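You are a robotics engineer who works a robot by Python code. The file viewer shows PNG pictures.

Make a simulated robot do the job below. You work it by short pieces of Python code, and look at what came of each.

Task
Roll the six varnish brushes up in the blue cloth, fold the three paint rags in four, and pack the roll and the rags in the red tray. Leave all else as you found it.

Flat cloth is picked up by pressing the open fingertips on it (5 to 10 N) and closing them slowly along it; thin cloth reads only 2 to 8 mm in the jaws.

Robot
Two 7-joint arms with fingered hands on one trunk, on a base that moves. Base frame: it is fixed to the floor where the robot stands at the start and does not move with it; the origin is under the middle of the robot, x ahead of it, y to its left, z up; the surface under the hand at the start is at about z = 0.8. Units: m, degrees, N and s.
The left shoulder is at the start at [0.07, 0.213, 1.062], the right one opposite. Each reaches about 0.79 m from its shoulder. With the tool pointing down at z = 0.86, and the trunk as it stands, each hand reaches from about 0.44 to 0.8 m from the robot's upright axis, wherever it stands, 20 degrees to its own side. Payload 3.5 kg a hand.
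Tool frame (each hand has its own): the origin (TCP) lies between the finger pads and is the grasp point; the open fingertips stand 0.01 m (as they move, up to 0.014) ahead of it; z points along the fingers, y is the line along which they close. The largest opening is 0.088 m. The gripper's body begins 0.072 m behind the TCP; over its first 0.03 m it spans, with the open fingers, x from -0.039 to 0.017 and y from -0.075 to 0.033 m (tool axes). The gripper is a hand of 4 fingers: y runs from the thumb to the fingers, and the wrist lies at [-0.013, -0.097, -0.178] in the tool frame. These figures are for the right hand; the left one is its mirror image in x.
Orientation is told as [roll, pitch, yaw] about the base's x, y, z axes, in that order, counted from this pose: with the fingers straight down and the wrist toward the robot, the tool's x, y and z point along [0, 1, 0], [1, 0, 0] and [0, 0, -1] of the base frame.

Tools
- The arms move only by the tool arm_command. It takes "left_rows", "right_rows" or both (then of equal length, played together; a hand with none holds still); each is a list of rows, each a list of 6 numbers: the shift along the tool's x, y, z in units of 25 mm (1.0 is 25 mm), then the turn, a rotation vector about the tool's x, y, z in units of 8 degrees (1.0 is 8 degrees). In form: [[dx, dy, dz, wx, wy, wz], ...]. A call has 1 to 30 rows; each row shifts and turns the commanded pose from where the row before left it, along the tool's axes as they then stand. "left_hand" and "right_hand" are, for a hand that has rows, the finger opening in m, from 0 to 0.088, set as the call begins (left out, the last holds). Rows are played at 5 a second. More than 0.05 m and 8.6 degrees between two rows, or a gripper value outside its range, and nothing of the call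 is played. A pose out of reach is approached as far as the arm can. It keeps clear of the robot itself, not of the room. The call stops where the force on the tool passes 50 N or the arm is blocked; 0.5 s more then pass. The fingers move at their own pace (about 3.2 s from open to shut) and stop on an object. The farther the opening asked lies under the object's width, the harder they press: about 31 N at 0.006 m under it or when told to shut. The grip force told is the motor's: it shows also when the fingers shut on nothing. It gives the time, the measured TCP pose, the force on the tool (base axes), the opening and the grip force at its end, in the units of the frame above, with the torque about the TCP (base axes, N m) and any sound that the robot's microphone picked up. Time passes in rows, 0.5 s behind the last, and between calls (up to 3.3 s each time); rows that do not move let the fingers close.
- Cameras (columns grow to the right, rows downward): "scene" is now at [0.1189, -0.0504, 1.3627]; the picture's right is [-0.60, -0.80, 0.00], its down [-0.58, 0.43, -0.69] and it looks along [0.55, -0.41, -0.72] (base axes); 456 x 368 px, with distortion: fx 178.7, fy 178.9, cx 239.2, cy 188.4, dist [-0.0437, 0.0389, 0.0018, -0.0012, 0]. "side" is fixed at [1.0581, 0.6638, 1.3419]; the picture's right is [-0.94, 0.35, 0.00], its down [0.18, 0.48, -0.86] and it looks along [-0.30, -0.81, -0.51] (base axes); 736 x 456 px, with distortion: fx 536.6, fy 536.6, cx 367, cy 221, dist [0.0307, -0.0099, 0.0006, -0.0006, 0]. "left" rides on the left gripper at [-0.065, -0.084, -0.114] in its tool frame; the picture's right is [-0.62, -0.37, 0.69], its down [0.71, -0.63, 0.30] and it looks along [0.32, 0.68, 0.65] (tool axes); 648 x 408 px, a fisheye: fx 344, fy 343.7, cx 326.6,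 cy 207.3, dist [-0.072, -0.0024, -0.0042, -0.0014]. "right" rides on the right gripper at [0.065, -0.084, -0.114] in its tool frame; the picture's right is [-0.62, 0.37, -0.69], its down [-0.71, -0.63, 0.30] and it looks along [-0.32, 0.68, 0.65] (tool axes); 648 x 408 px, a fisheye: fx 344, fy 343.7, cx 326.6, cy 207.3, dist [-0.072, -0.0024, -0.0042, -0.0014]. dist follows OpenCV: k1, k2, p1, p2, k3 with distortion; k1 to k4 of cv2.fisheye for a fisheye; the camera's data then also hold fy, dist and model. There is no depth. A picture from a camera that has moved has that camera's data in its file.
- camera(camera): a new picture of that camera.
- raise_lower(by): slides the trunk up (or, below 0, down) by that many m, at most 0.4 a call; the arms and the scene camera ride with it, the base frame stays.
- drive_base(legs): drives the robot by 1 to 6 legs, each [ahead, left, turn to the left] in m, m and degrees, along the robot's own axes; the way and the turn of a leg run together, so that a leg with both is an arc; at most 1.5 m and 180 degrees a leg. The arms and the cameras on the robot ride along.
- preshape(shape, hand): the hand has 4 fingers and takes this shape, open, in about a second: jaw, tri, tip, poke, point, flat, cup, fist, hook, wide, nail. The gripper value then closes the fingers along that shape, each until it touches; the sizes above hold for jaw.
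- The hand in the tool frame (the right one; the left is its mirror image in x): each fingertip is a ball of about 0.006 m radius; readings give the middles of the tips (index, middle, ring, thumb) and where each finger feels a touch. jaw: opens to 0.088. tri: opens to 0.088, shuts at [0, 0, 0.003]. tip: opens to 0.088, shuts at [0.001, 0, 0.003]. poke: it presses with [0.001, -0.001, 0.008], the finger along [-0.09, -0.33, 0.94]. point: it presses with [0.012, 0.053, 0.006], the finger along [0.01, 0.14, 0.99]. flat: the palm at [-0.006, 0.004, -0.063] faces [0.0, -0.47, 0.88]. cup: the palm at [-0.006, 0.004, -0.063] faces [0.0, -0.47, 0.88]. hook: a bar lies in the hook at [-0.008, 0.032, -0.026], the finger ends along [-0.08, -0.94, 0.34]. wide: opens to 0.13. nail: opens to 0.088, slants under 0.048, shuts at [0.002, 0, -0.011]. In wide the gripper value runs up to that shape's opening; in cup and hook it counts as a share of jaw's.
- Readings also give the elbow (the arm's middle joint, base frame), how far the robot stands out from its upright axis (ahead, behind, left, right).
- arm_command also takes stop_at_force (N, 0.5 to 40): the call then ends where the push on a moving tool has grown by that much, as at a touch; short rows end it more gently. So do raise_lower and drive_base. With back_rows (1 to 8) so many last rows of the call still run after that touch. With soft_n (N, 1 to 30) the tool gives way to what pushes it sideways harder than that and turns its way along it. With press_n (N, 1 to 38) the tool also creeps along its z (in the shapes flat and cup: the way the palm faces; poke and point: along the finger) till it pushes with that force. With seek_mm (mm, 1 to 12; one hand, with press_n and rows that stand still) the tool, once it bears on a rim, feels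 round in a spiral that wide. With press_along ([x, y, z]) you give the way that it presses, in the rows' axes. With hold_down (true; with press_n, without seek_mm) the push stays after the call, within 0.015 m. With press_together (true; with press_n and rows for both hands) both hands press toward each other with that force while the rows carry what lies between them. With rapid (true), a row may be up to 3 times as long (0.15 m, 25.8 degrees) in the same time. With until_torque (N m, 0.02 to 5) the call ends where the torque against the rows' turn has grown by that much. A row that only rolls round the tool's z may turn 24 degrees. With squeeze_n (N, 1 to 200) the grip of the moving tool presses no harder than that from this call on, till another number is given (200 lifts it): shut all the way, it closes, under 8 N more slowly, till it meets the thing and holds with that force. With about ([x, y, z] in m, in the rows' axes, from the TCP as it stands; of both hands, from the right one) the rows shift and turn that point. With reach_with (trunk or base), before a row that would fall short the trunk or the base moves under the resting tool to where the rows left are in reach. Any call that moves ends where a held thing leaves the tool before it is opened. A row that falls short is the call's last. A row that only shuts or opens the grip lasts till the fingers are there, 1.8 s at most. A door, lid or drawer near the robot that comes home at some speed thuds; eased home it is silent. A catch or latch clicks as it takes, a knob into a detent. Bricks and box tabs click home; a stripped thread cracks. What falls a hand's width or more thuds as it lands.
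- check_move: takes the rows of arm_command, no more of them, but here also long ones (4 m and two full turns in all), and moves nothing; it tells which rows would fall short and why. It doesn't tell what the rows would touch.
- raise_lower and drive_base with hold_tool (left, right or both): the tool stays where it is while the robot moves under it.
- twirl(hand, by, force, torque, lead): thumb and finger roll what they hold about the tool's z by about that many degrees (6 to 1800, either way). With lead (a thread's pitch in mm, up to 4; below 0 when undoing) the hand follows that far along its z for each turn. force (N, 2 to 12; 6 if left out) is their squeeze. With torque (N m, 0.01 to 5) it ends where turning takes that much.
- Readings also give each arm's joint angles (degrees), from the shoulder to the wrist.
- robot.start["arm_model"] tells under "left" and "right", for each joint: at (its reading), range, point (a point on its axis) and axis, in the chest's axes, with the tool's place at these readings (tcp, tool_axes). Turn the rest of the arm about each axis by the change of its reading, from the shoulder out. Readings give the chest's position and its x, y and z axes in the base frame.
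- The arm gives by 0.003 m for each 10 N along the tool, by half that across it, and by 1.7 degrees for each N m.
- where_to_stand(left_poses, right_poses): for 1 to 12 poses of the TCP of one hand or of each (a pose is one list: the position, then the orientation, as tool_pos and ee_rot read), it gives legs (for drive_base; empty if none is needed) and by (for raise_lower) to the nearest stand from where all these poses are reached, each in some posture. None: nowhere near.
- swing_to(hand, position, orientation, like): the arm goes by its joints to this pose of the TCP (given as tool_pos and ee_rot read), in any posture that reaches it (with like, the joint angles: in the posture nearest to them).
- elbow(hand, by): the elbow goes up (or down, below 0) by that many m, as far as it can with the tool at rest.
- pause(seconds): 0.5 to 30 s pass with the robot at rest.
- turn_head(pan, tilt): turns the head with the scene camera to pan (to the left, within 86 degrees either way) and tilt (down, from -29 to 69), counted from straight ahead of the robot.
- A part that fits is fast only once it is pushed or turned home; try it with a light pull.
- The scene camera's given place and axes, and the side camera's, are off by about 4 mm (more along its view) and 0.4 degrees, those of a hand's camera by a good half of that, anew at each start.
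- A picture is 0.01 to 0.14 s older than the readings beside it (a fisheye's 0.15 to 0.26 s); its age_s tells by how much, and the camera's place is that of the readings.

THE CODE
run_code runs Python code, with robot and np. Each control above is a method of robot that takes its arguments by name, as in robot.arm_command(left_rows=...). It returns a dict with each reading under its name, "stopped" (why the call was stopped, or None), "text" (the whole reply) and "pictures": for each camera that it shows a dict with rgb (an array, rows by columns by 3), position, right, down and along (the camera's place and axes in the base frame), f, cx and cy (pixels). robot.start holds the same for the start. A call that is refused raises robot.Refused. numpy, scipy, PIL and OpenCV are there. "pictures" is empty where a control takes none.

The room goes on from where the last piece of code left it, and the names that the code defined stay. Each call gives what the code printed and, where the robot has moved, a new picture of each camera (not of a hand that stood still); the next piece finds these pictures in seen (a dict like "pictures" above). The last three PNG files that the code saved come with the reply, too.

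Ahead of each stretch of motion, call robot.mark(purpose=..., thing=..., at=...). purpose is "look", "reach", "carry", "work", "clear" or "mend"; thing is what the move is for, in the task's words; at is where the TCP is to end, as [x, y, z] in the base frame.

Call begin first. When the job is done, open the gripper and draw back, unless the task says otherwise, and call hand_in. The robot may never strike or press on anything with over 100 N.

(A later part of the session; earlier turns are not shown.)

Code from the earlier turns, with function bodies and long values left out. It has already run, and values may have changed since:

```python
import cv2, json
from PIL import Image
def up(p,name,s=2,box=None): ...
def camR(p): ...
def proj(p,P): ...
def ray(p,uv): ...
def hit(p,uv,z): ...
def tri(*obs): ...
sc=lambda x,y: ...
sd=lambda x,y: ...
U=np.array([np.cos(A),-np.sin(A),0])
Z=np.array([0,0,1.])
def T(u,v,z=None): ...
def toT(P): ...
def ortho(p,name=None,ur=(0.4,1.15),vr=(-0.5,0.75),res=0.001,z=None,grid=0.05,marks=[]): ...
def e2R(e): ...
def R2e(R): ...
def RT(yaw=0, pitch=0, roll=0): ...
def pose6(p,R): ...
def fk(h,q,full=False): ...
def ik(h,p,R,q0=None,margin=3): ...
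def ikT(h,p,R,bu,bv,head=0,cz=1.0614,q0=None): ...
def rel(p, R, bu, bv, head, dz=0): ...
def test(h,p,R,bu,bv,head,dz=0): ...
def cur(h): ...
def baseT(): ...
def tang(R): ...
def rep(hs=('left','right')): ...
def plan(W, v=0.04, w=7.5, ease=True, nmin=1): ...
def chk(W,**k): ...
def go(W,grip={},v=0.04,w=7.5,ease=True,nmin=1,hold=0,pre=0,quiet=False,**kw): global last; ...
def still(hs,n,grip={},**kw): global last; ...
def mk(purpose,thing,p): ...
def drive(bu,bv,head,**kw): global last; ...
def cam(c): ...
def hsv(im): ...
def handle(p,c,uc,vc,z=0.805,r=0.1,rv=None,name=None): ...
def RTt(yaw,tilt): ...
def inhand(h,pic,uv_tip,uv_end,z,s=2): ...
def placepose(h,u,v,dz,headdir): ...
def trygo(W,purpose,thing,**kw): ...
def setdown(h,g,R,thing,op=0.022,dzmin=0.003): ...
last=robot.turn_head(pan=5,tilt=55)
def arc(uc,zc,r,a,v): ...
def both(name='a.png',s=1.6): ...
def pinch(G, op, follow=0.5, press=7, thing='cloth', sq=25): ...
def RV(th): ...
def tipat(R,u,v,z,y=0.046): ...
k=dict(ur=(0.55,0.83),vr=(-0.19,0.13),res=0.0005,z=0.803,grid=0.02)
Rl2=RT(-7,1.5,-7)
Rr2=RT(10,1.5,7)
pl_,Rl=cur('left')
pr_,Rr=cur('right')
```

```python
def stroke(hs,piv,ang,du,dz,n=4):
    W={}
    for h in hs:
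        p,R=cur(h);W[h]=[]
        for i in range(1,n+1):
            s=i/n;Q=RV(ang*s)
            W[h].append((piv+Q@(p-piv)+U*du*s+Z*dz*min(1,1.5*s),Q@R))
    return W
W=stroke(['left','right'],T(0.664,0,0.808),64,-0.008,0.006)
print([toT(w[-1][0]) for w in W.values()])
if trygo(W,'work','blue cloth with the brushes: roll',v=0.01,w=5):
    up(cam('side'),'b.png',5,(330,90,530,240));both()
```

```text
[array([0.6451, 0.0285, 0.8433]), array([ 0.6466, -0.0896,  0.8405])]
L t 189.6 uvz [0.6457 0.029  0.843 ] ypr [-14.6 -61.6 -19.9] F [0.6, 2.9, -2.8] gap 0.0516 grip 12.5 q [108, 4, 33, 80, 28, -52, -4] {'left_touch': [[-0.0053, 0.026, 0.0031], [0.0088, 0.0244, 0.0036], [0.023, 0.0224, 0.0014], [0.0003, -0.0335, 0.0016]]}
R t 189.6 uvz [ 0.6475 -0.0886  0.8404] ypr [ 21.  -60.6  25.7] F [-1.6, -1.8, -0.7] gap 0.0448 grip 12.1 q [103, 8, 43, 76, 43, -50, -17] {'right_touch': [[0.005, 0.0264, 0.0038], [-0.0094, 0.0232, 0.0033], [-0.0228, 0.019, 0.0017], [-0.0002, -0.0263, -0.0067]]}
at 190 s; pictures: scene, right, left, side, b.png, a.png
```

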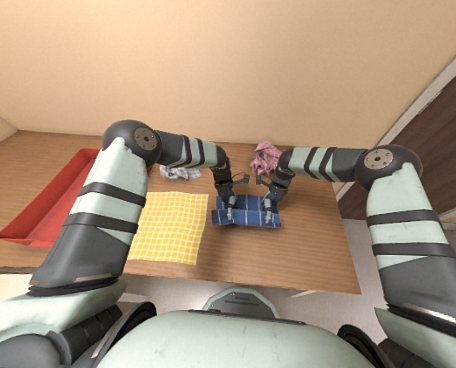

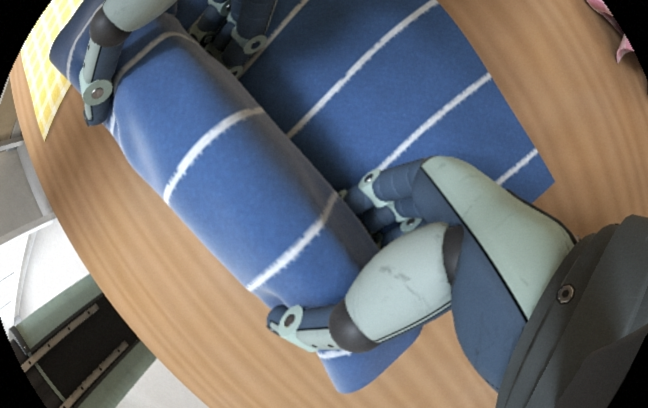

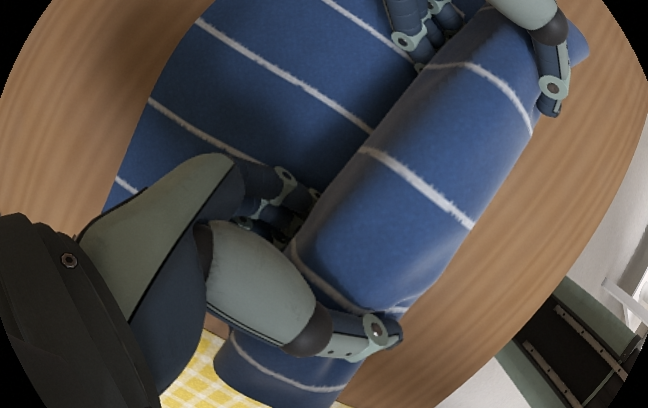

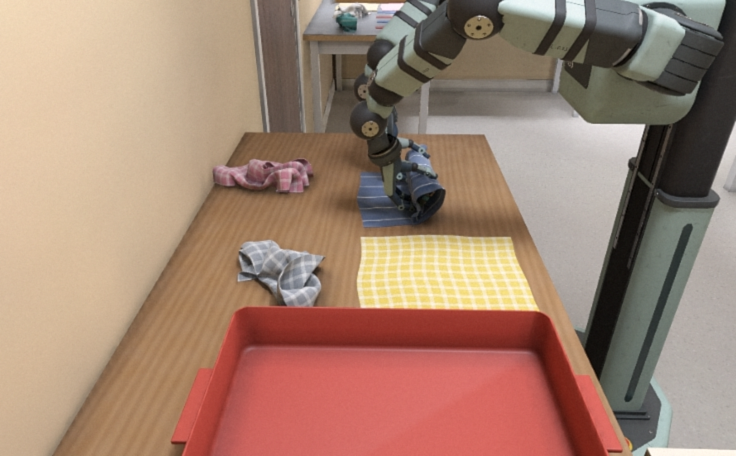

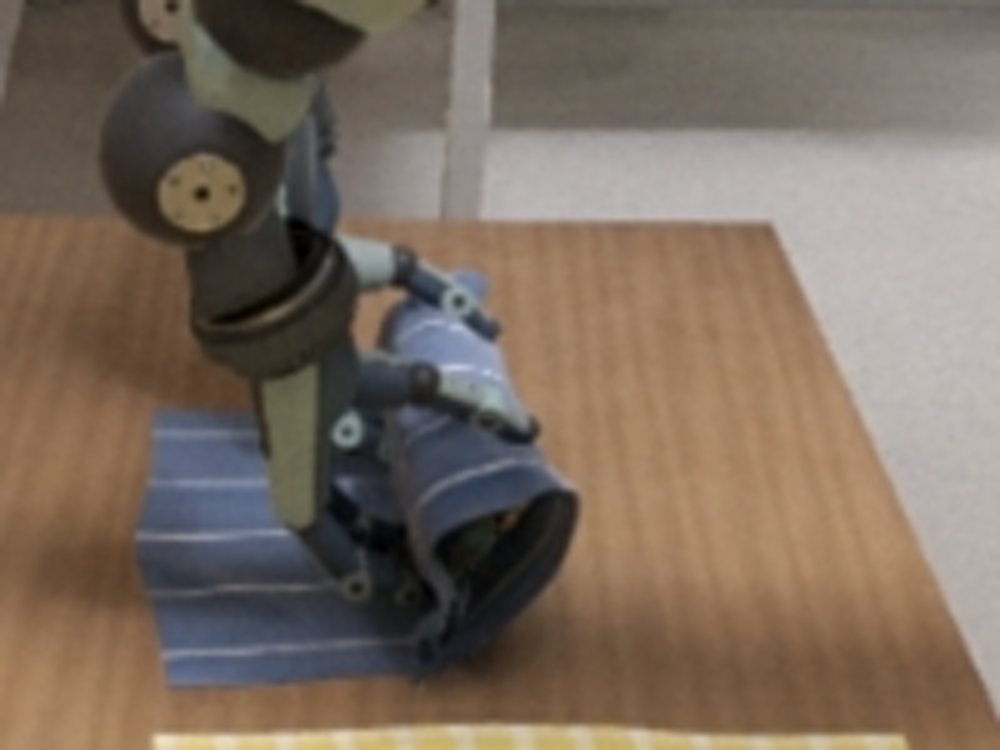

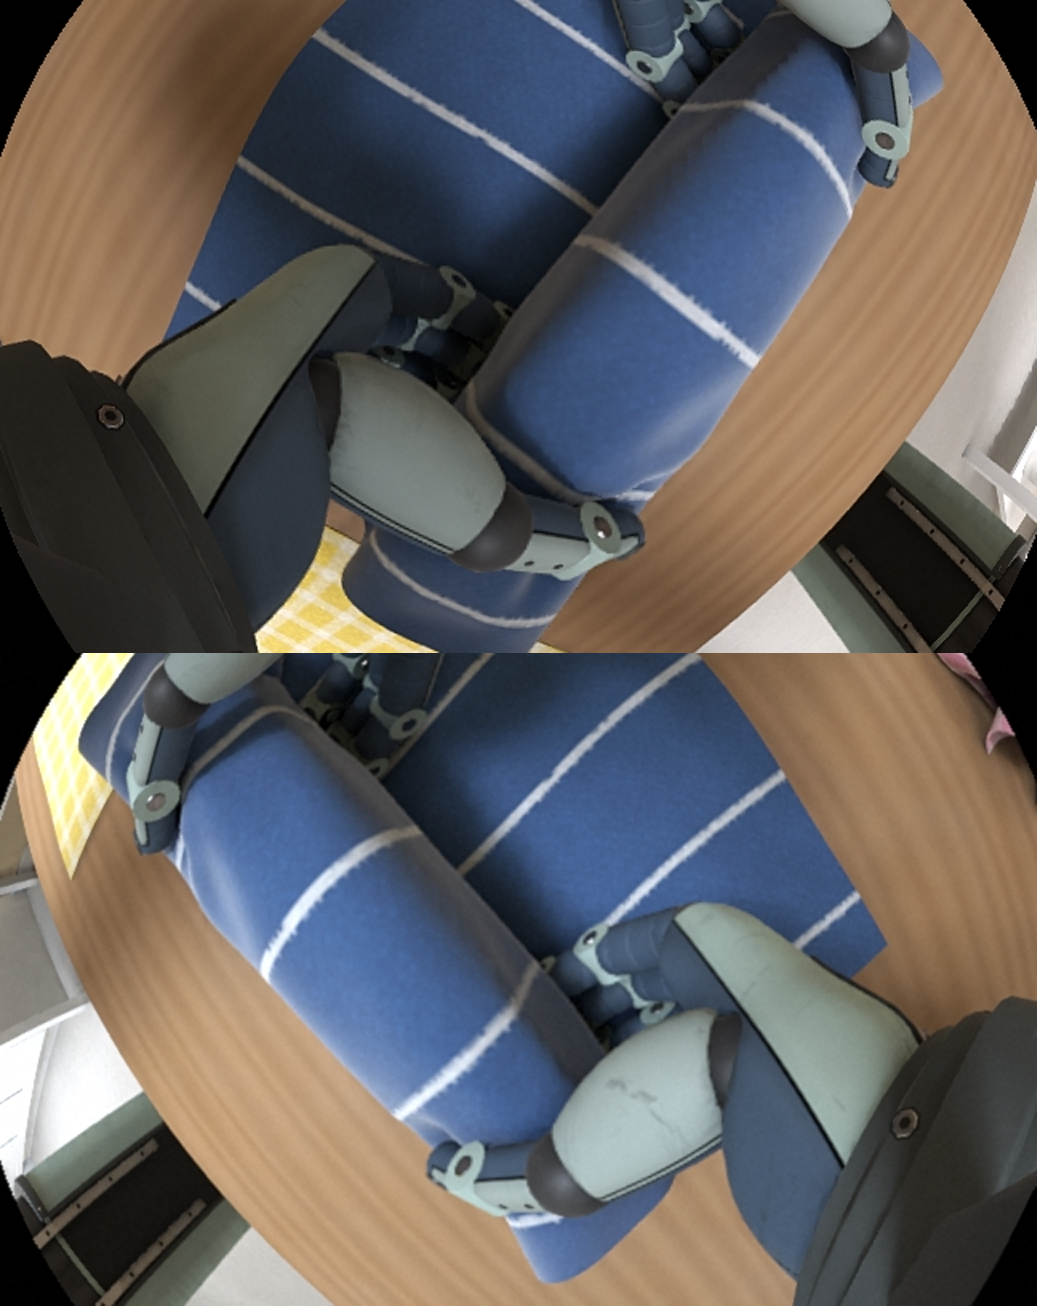

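```python
B={'left':RT(-7,0,-7),'right':RT(10,0,7)}
def Rp(h,pitch): return RV(-pitch)@B[h]
def off(pitch,y,z):
    Q=RV(-pitch);return Q@(U*y-Z*z)
def regrip_path(h,cu,cz,v,p0,p1,depth=0.008):
    c=T(cu,v,cz)
    return [(c+off(p0+3,-0.011,-0.004),Rp(h,p0+3)),(c+off(p0+20,-0.008,-0.014),Rp(h,p0+20)),(c+off((p0+p1)/2+10,-0.002,-0.012),Rp(h,(p0+p1)/2+10)),(c+off(p1,0,depth),Rp(h,p1))]
W={'right':regrip_path('right',0.654,0.844,-0.089,-62,24)}
if trygo(W,'work','blue cloth with the brushes: new hold',grip={'right':0.084},v=[0.003,0.01,0.012,0.01],w=7.5,stop_at_force=8):
    up(cam('side'),'b.png',5,(330,90,530,240));both()
```

```text
STOPPED: stopped in row 17 (right hand): the force on the tool changed by as much as was asked; the commanded pose now lies on the row's line, as far along as the tool got
R t 199.1 uvz [ 0.6569 -0.089   0.8396] ypr [11.2 22.   3.3] F [-0.8, 0.2, 1.6] gap 0.0808 grip 0.1 q [84, 24, 65, 131, 71, 81, 2] {}
at 200 s; pictures: scene, right, left, side, b.png, a.png
```

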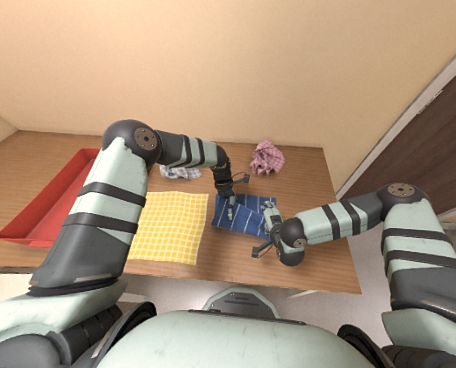

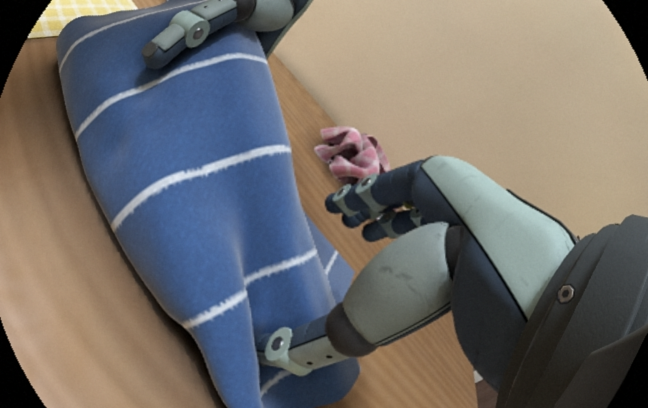

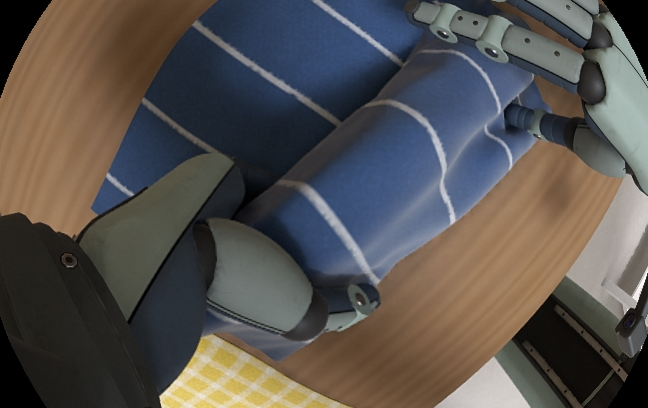

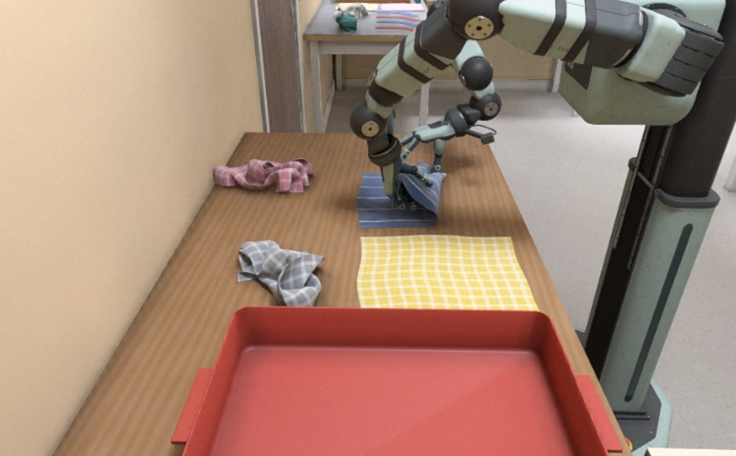

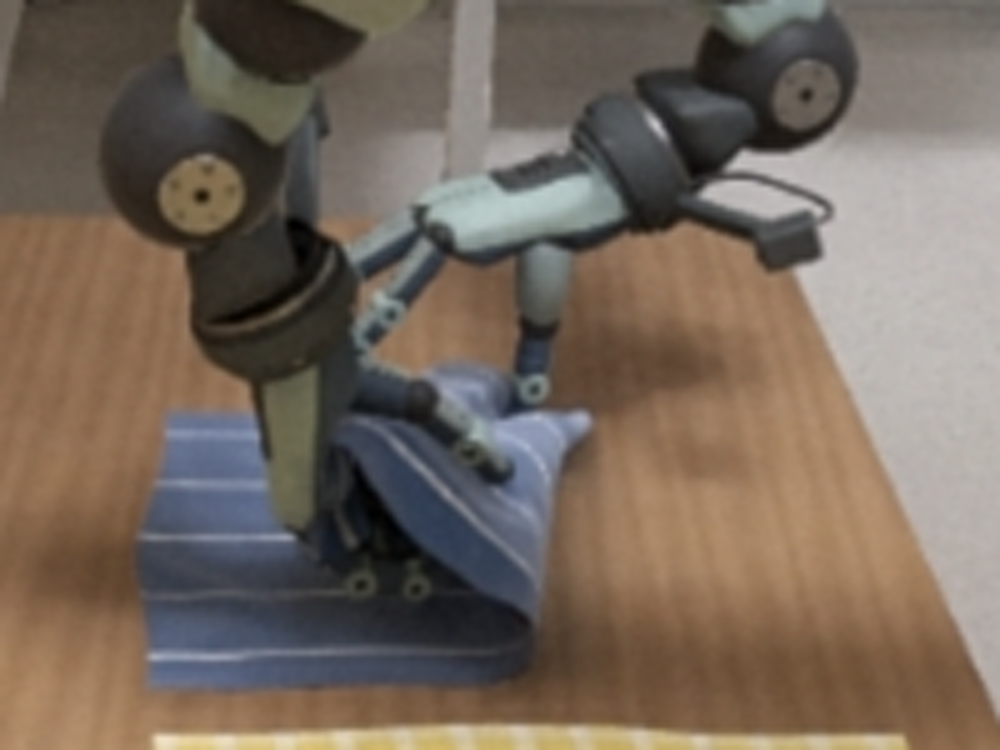

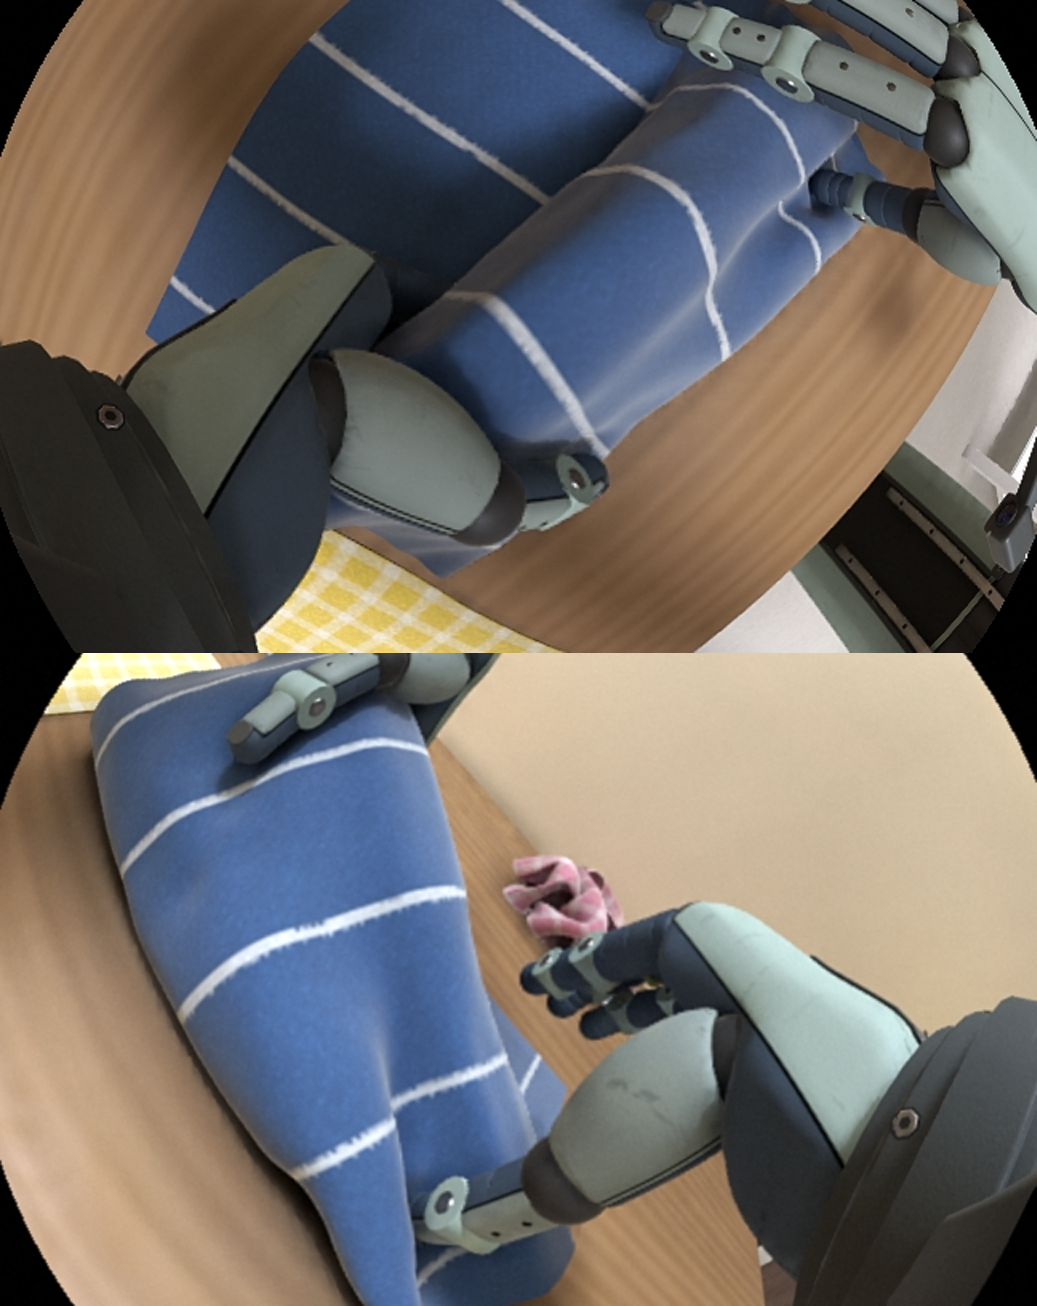

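```python
rep();print(last['left_fingertips'])
pl,pr=cam('left'),cam('right')
k=dict(ur=(0.55,0.83),vr=(-0.19,0.13),res=0.0005,z=0.81,grid=0.02)
Image.fromarray(np.vstack([np.hstack([ortho(pl,**k),ortho(pr,**k)]),np.hstack([ortho(seen['side'],**k),ortho(seen['scene'],**k)])])).save('a.png')
im=cam('side')['rgb'][150:240,345:465].astype(float)/255
Image.fromarray(cv2.resize((im**0.55*255).astype(np.uint8),None,fx=9,fy=9,interpolation=cv2.INTER_CUBIC)).save('b.png')
```

```text
STOPPED: stopped in row 17 (right hand): the force on the tool changed by as much as was asked; the commanded pose now lies on the row's line, as far along as the tool got
L t 199.1 uvz [0.6457 0.0282 0.8423] ypr [-14.6 -61.7 -19.9] F [0.1, 1.3, -2.9] gap 0.0186 grip 0.9 q [108, 4, 33, 80, 28, -53, -4] {'left_touch': [[-0.0073, 0.0158, -0.0051], None, None, None]}
R t 199.1 uvz [ 0.6569 -0.089   0.8396] ypr [11.2 22.   3.3] F [-0.8, 0.2, 1.6] gap 0.0808 grip 0.1 q [84, 24, 65, 131, 71, 81, 2] {}
[[-0.0045, 0.0161, 0.003], [0.0092, 0.0102, 0.0023], [0.0225, 0.0209, 0.0003], [-0.0005, -0.0167, 0.0018]]
at 203 s; pictures: a.png, b.png
```

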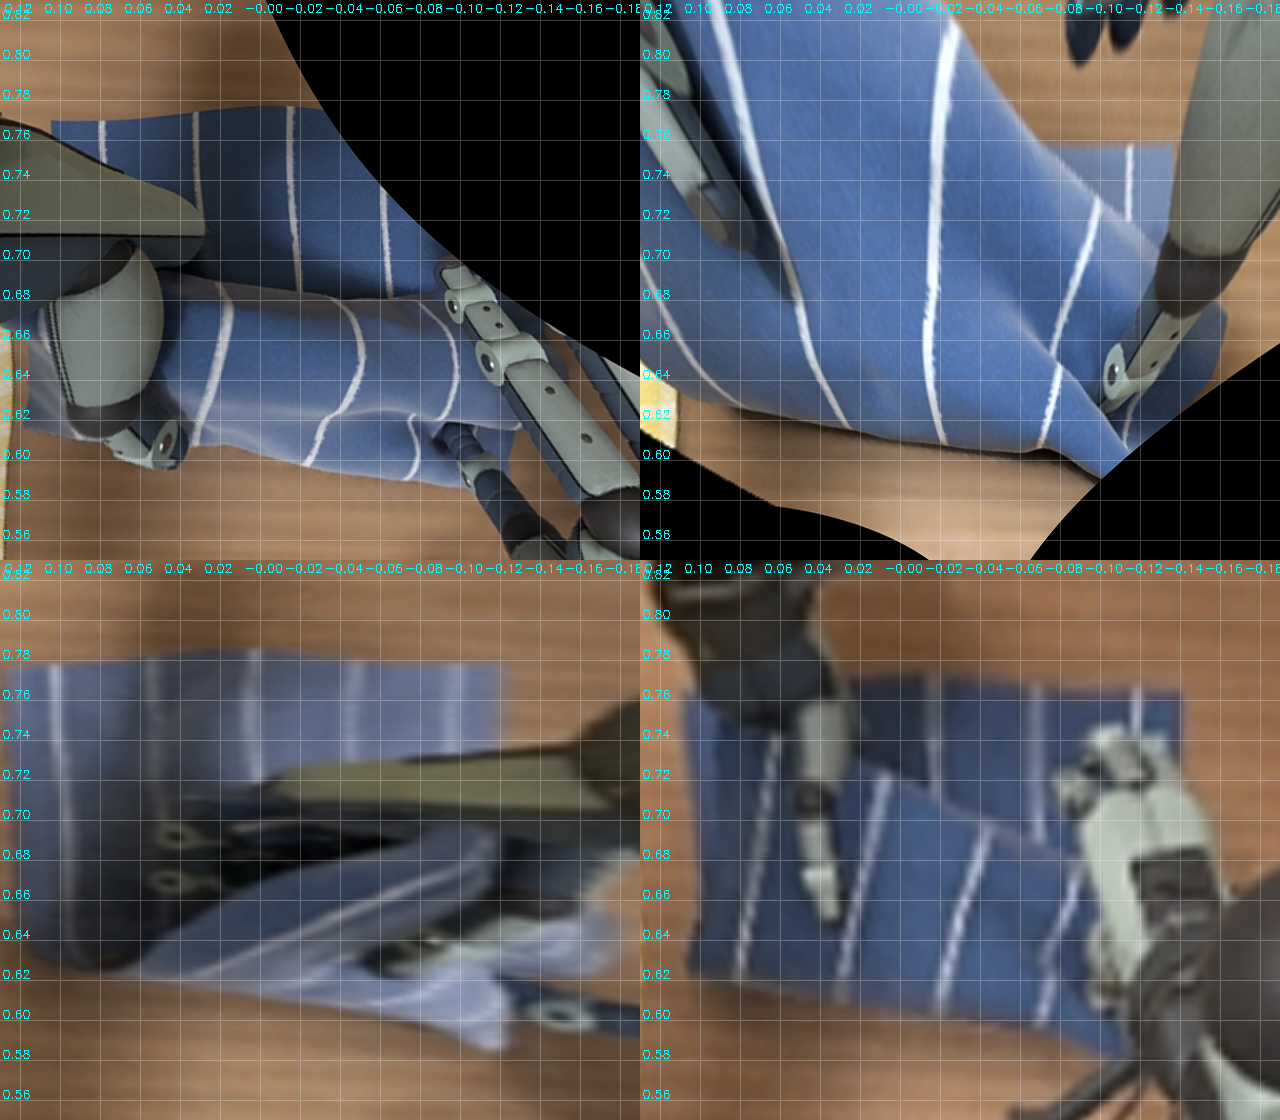

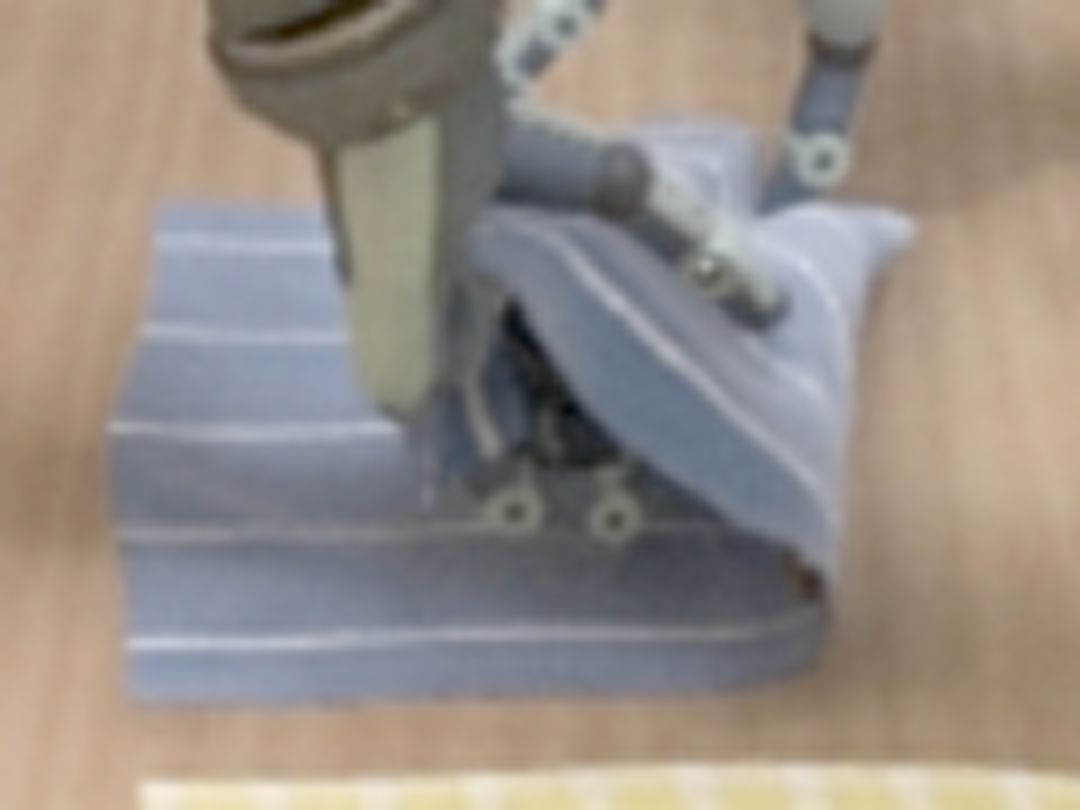

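```python
W={'left':[],'right':[]}
for s,(fu,fz) in zip((1/3,2/3,1),[(0.654,0.827),(0.662,0.826),(0.674,0.823)]):
    pt=-62*(1-s);y=0.016+0.034*s
    W['left'].append((T(fu,0.028,fz)-off(pt,y,0.003),Rp('left',pt)))
W['right']=[(T(0.652,-0.089,0.856),Rp('right',16)),(T(0.635,-0.089,0.846),Rp('right',7)),(T(0.626,-0.089,0.832),Rp('right',0))]
if trygo(W,'mend','blue cloth with the brushes: gather again',grip={'left':0.088,'right':0.088},v=0.01,w=5,ease=False):
    up(cam('side'),'b.png',5,(330,90,530,240));both()
```

```text
L t 207.8 uvz [0.6239 0.0283 0.8266] ypr [-7.   0.1 -7. ] F [0.0, -0.1, -0.8] gap 0.088 grip 0.1 q [118, 0, 34, 132, 36, 46, 21] {}
R t 207.8 uvz [ 0.6251 -0.0881  0.8322] ypr [10.1  0.1  7. ] F [0.1, 0.4, -0.3] gap 0.0844 grip 0.1 q [5, 18, 138, 133, -26, 90, -166] {}
at 208 s; pictures: scene, right, left, side, b.png, a.png
```

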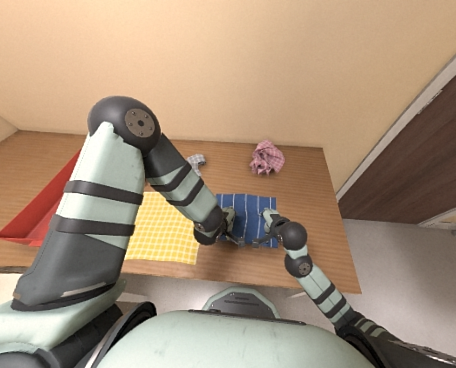

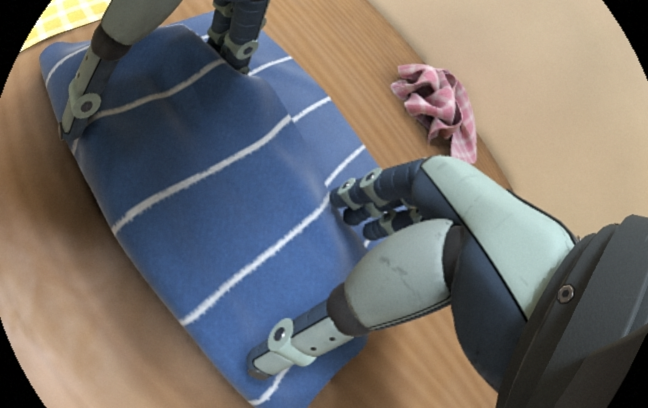

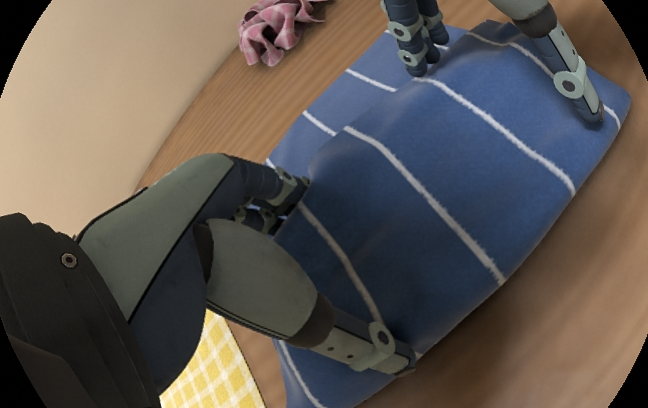

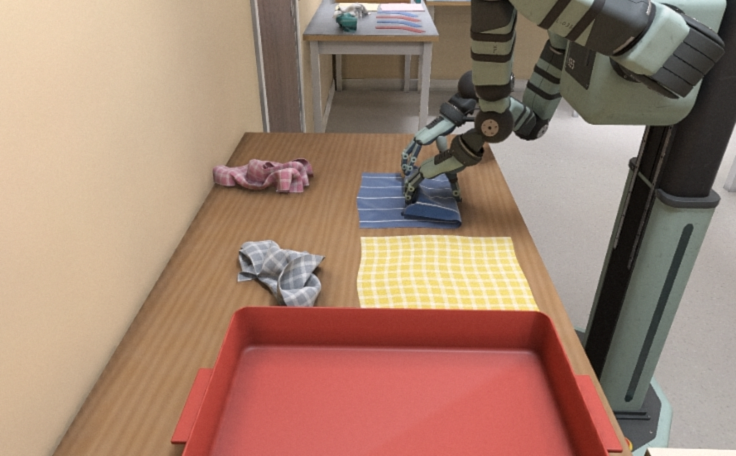

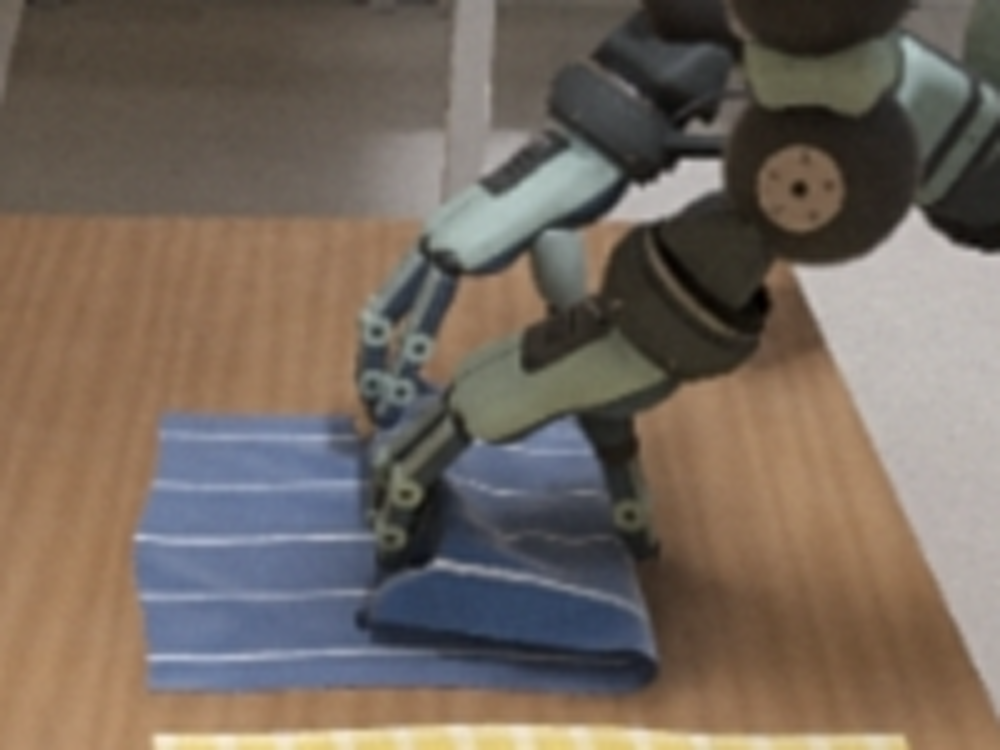

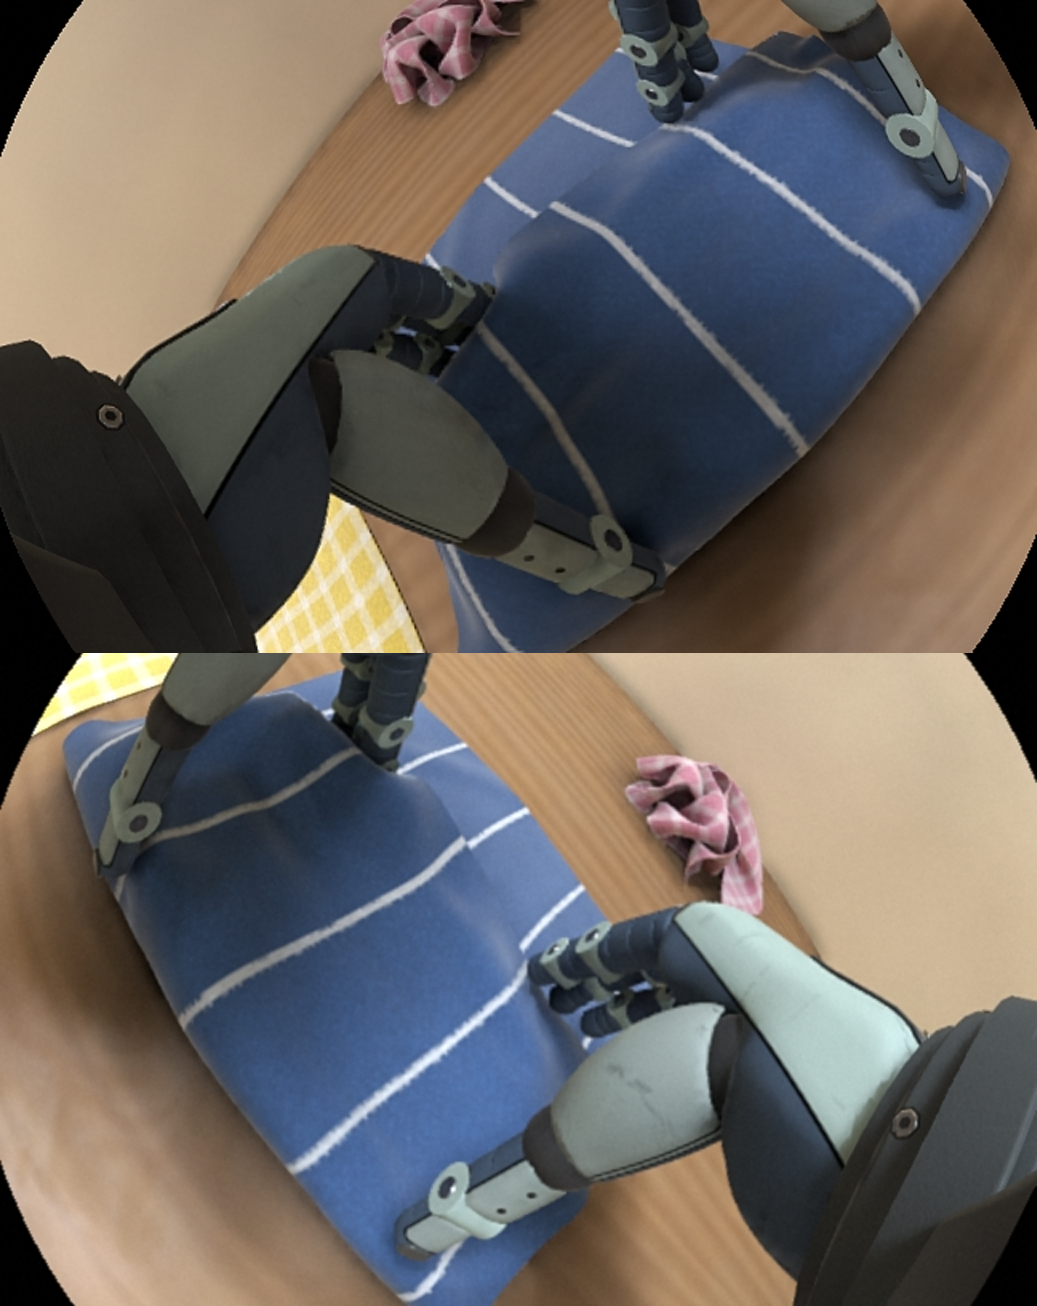

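```python
print('elbows',toT(last['left_elbow']),toT(last['right_elbow']))
k=dict(ur=(0.53,0.81),vr=(-0.19,0.13),res=0.0005,z=0.815,grid=0.02)
Image.fromarray(np.vstack([np.hstack([ortho(seen['left'],**k),ortho(seen['right'],**k)]),np.hstack([ortho(seen['side'],**k),ortho(seen['scene'],**k)])])).save('a.png')
```

```text
elbows [0.5777 0.1652 1.2678] [ 0.3516 -0.314   0.8651]
at 208 s; pictures: a.png
```

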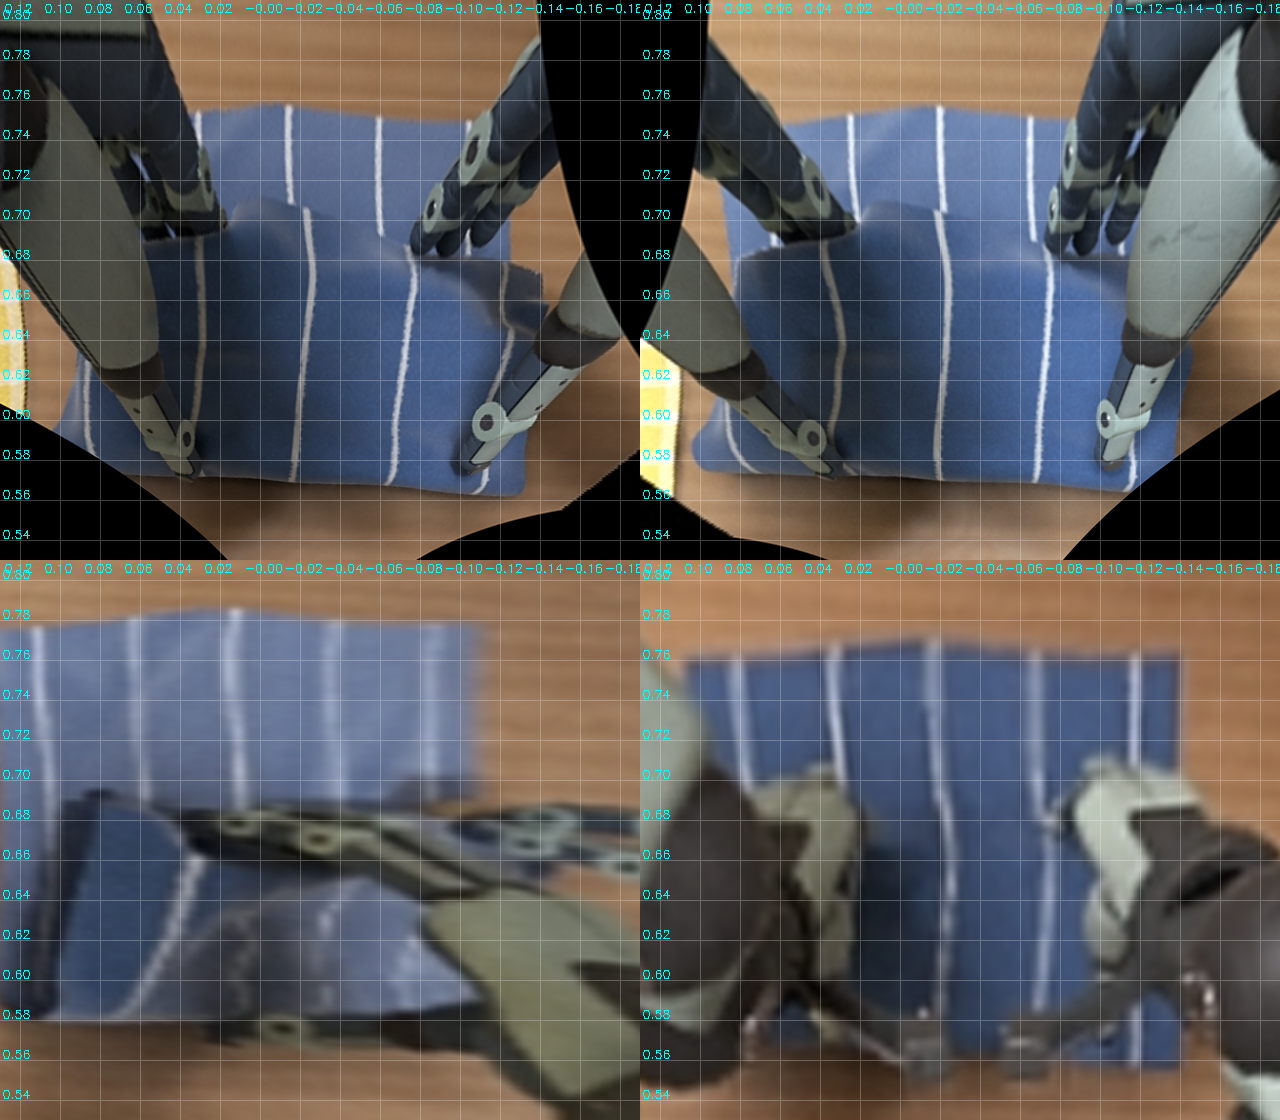

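```python
mk('mend','blue cloth with the brushes: gather again',T(0.635,0.028,0.83))
last=robot.elbow(hand='right',by=0.35);rep(['right']);print(toT(last['right_elbow']))
last=robot.preshape(shape='wide',hand='left')
last=robot.preshape(shape='wide',hand='right');rep()
print(last['left_fingertips'],last['right_fingertips'])
up(cam('side'),'b.png',5,(330,90,530,240));both()
```

```text
R t 208.8 uvz [ 0.6253 -0.0882  0.8319] ypr [10.1  0.1  6.9] F [-0.1, 0.8, -0.2] gap 0.0844 grip 0.0 q [8, 20, 134, 133, -33, 90, -169] {}
[ 0.363  -0.3236  0.8699]
L t 210.7 uvz [0.6241 0.0284 0.8262] ypr [-7. -0. -7.] F [-0.2, -0.2, -0.6] gap 0.129 grip 0.1 q [118, 0, 34, 132, 36, 46, 21] {}
R t 210.7 uvz [ 0.6253 -0.0881  0.8322] ypr [10.1  0.1  6.9] F [-0.1, 0.7, 0.0] gap 0.1292 grip 0.0 q [8, 20, 134, 133, -33, 90, -169] {}
[[-0.0047, 0.0704, -0.0116], [0.0091, 0.0714, -0.0113], [0.0231, 0.0715, -0.0138], [0.0004, -0.0691, -0.0122]] [[0.0048, 0.0692, -0.0116], [-0.0083, 0.0696, -0.0104], [-0.0231, 0.0687, -0.0132], [0.0001, -0.0702, -0.0119]]
at 211 s; pictures: scene, right, left, side, b.png, a.png
```

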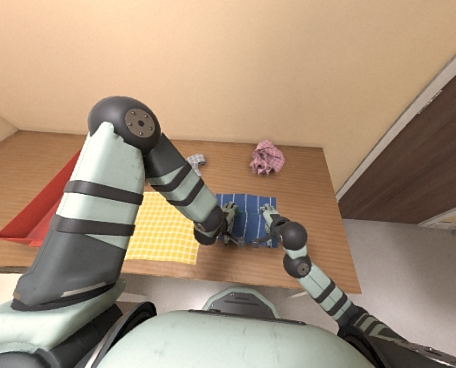

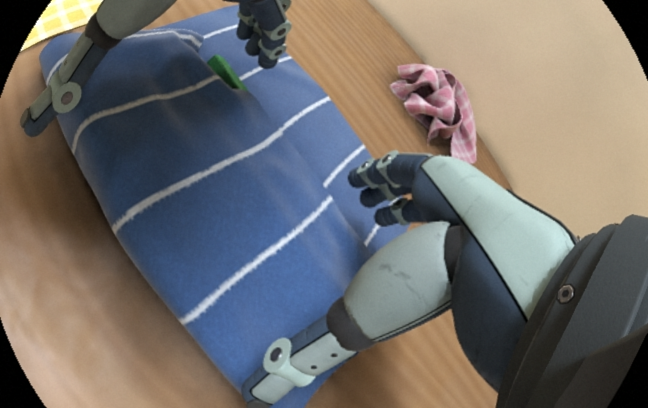

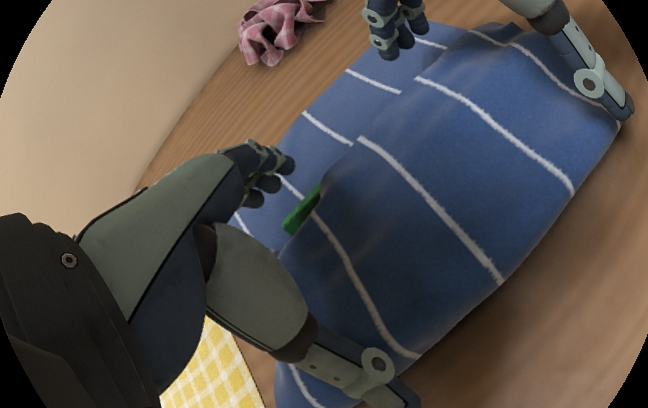

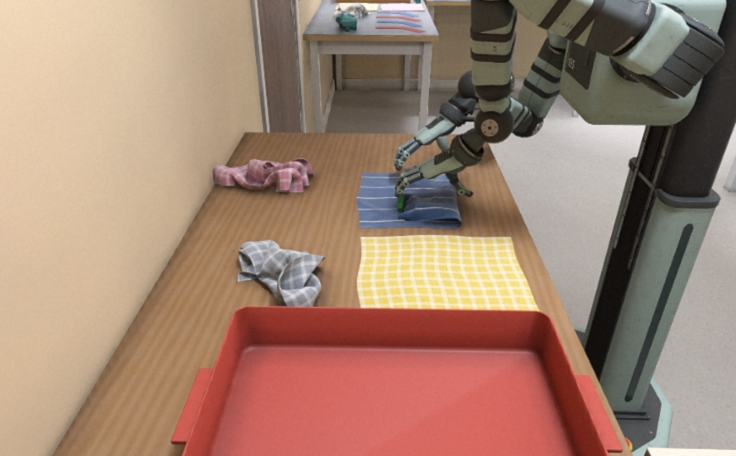

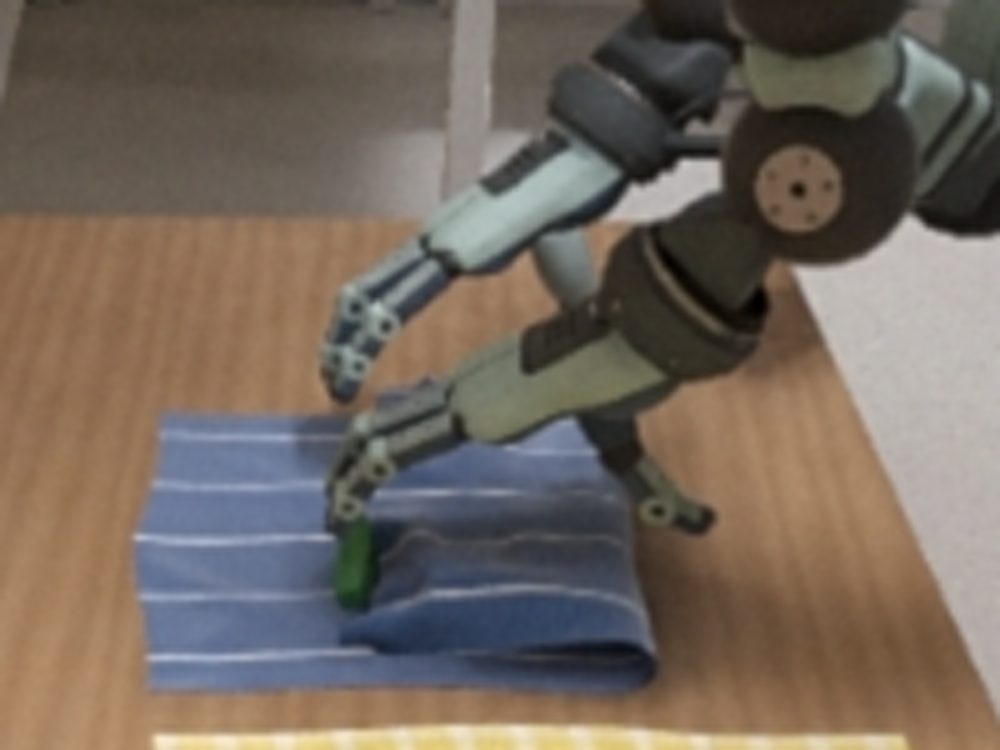

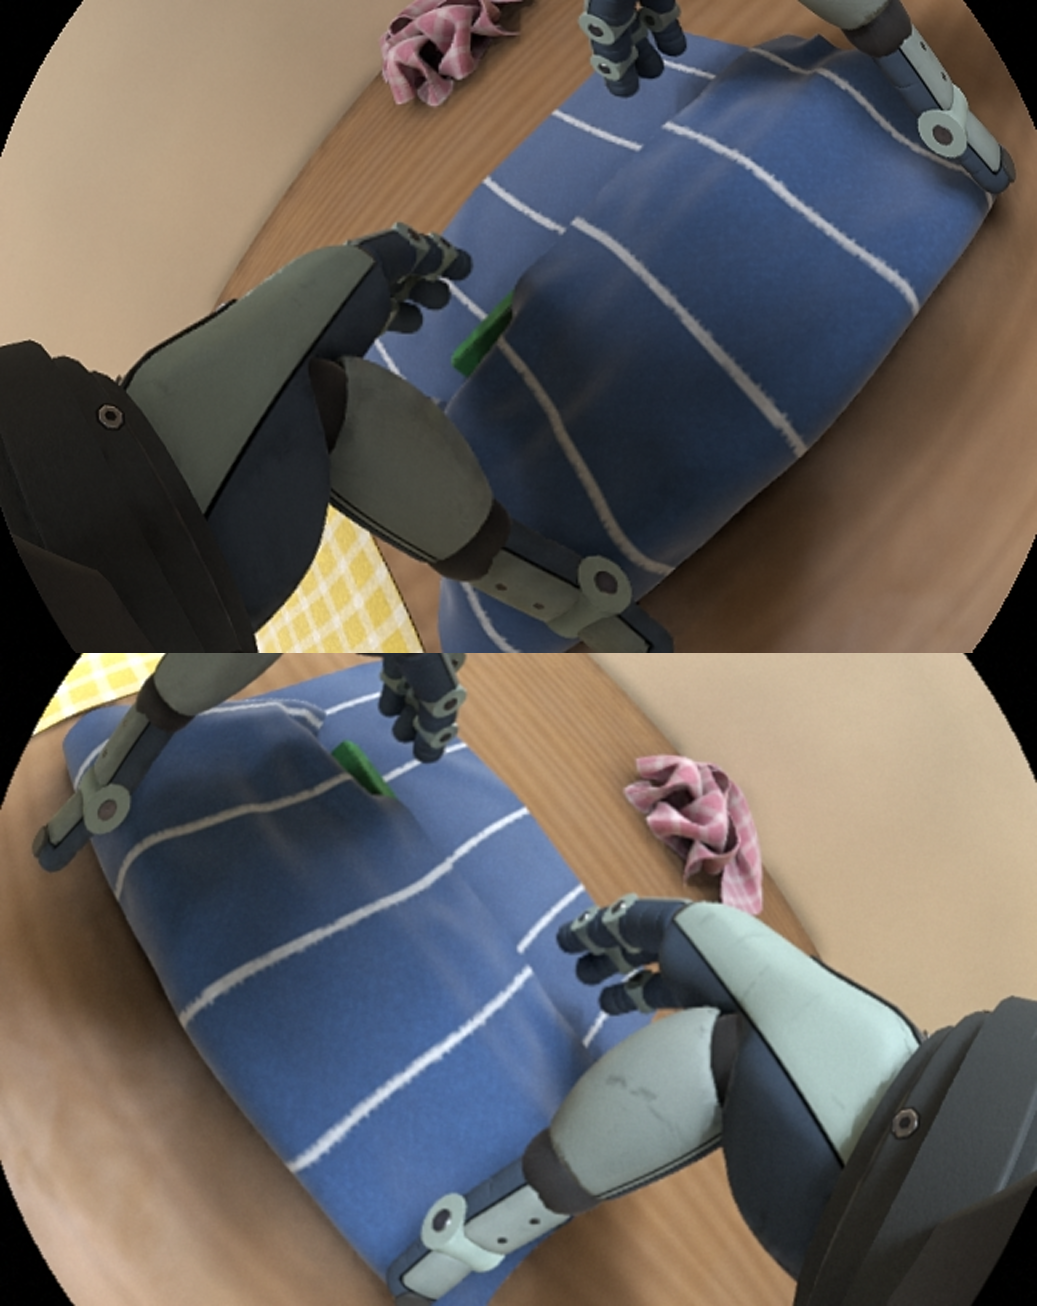

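```python
W={'left':[(T(0.637,0.026,0.815),Rp('left',0)),(T(0.637,0.026,0.7975),Rp('left',0))],'right':[(T(0.628,-0.087,0.817),Rp('right',0)),(T(0.628,-0.087,0.7985),Rp('right',0))]}
if trygo(W,'mend','blue cloth with the brushes: gather again',v=[0.006,0.004],ease=False,stop_at_force=3):
    up(cam('side'),'b.png',5,(330,90,530,240));both()
```

```text
STOPPED: stopped in row 8 (right hand): the force on the tool changed by as much as was asked; the commanded pose now lies on the row's line, as far along as the tool got
L t 213.2 uvz [0.6366 0.026  0.7995] ypr [-7. -0. -7.] F [-0.4, 0.0, -0.1] gap 0.1296 grip 0.1 q [113, 0, 32, 127, 32, 46, 15] {}
R t 213.2 uvz [ 0.6274 -0.0878  0.8   ] ypr [ 9.6 -0.1  7. ] F [0.0, 0.8, 1.1] gap 0.13 grip 0.2 q [1, 16, 139, 128, -31, 83, -173] {}
at 213 s; pictures: scene, right, left, side, b.png, a.png
```

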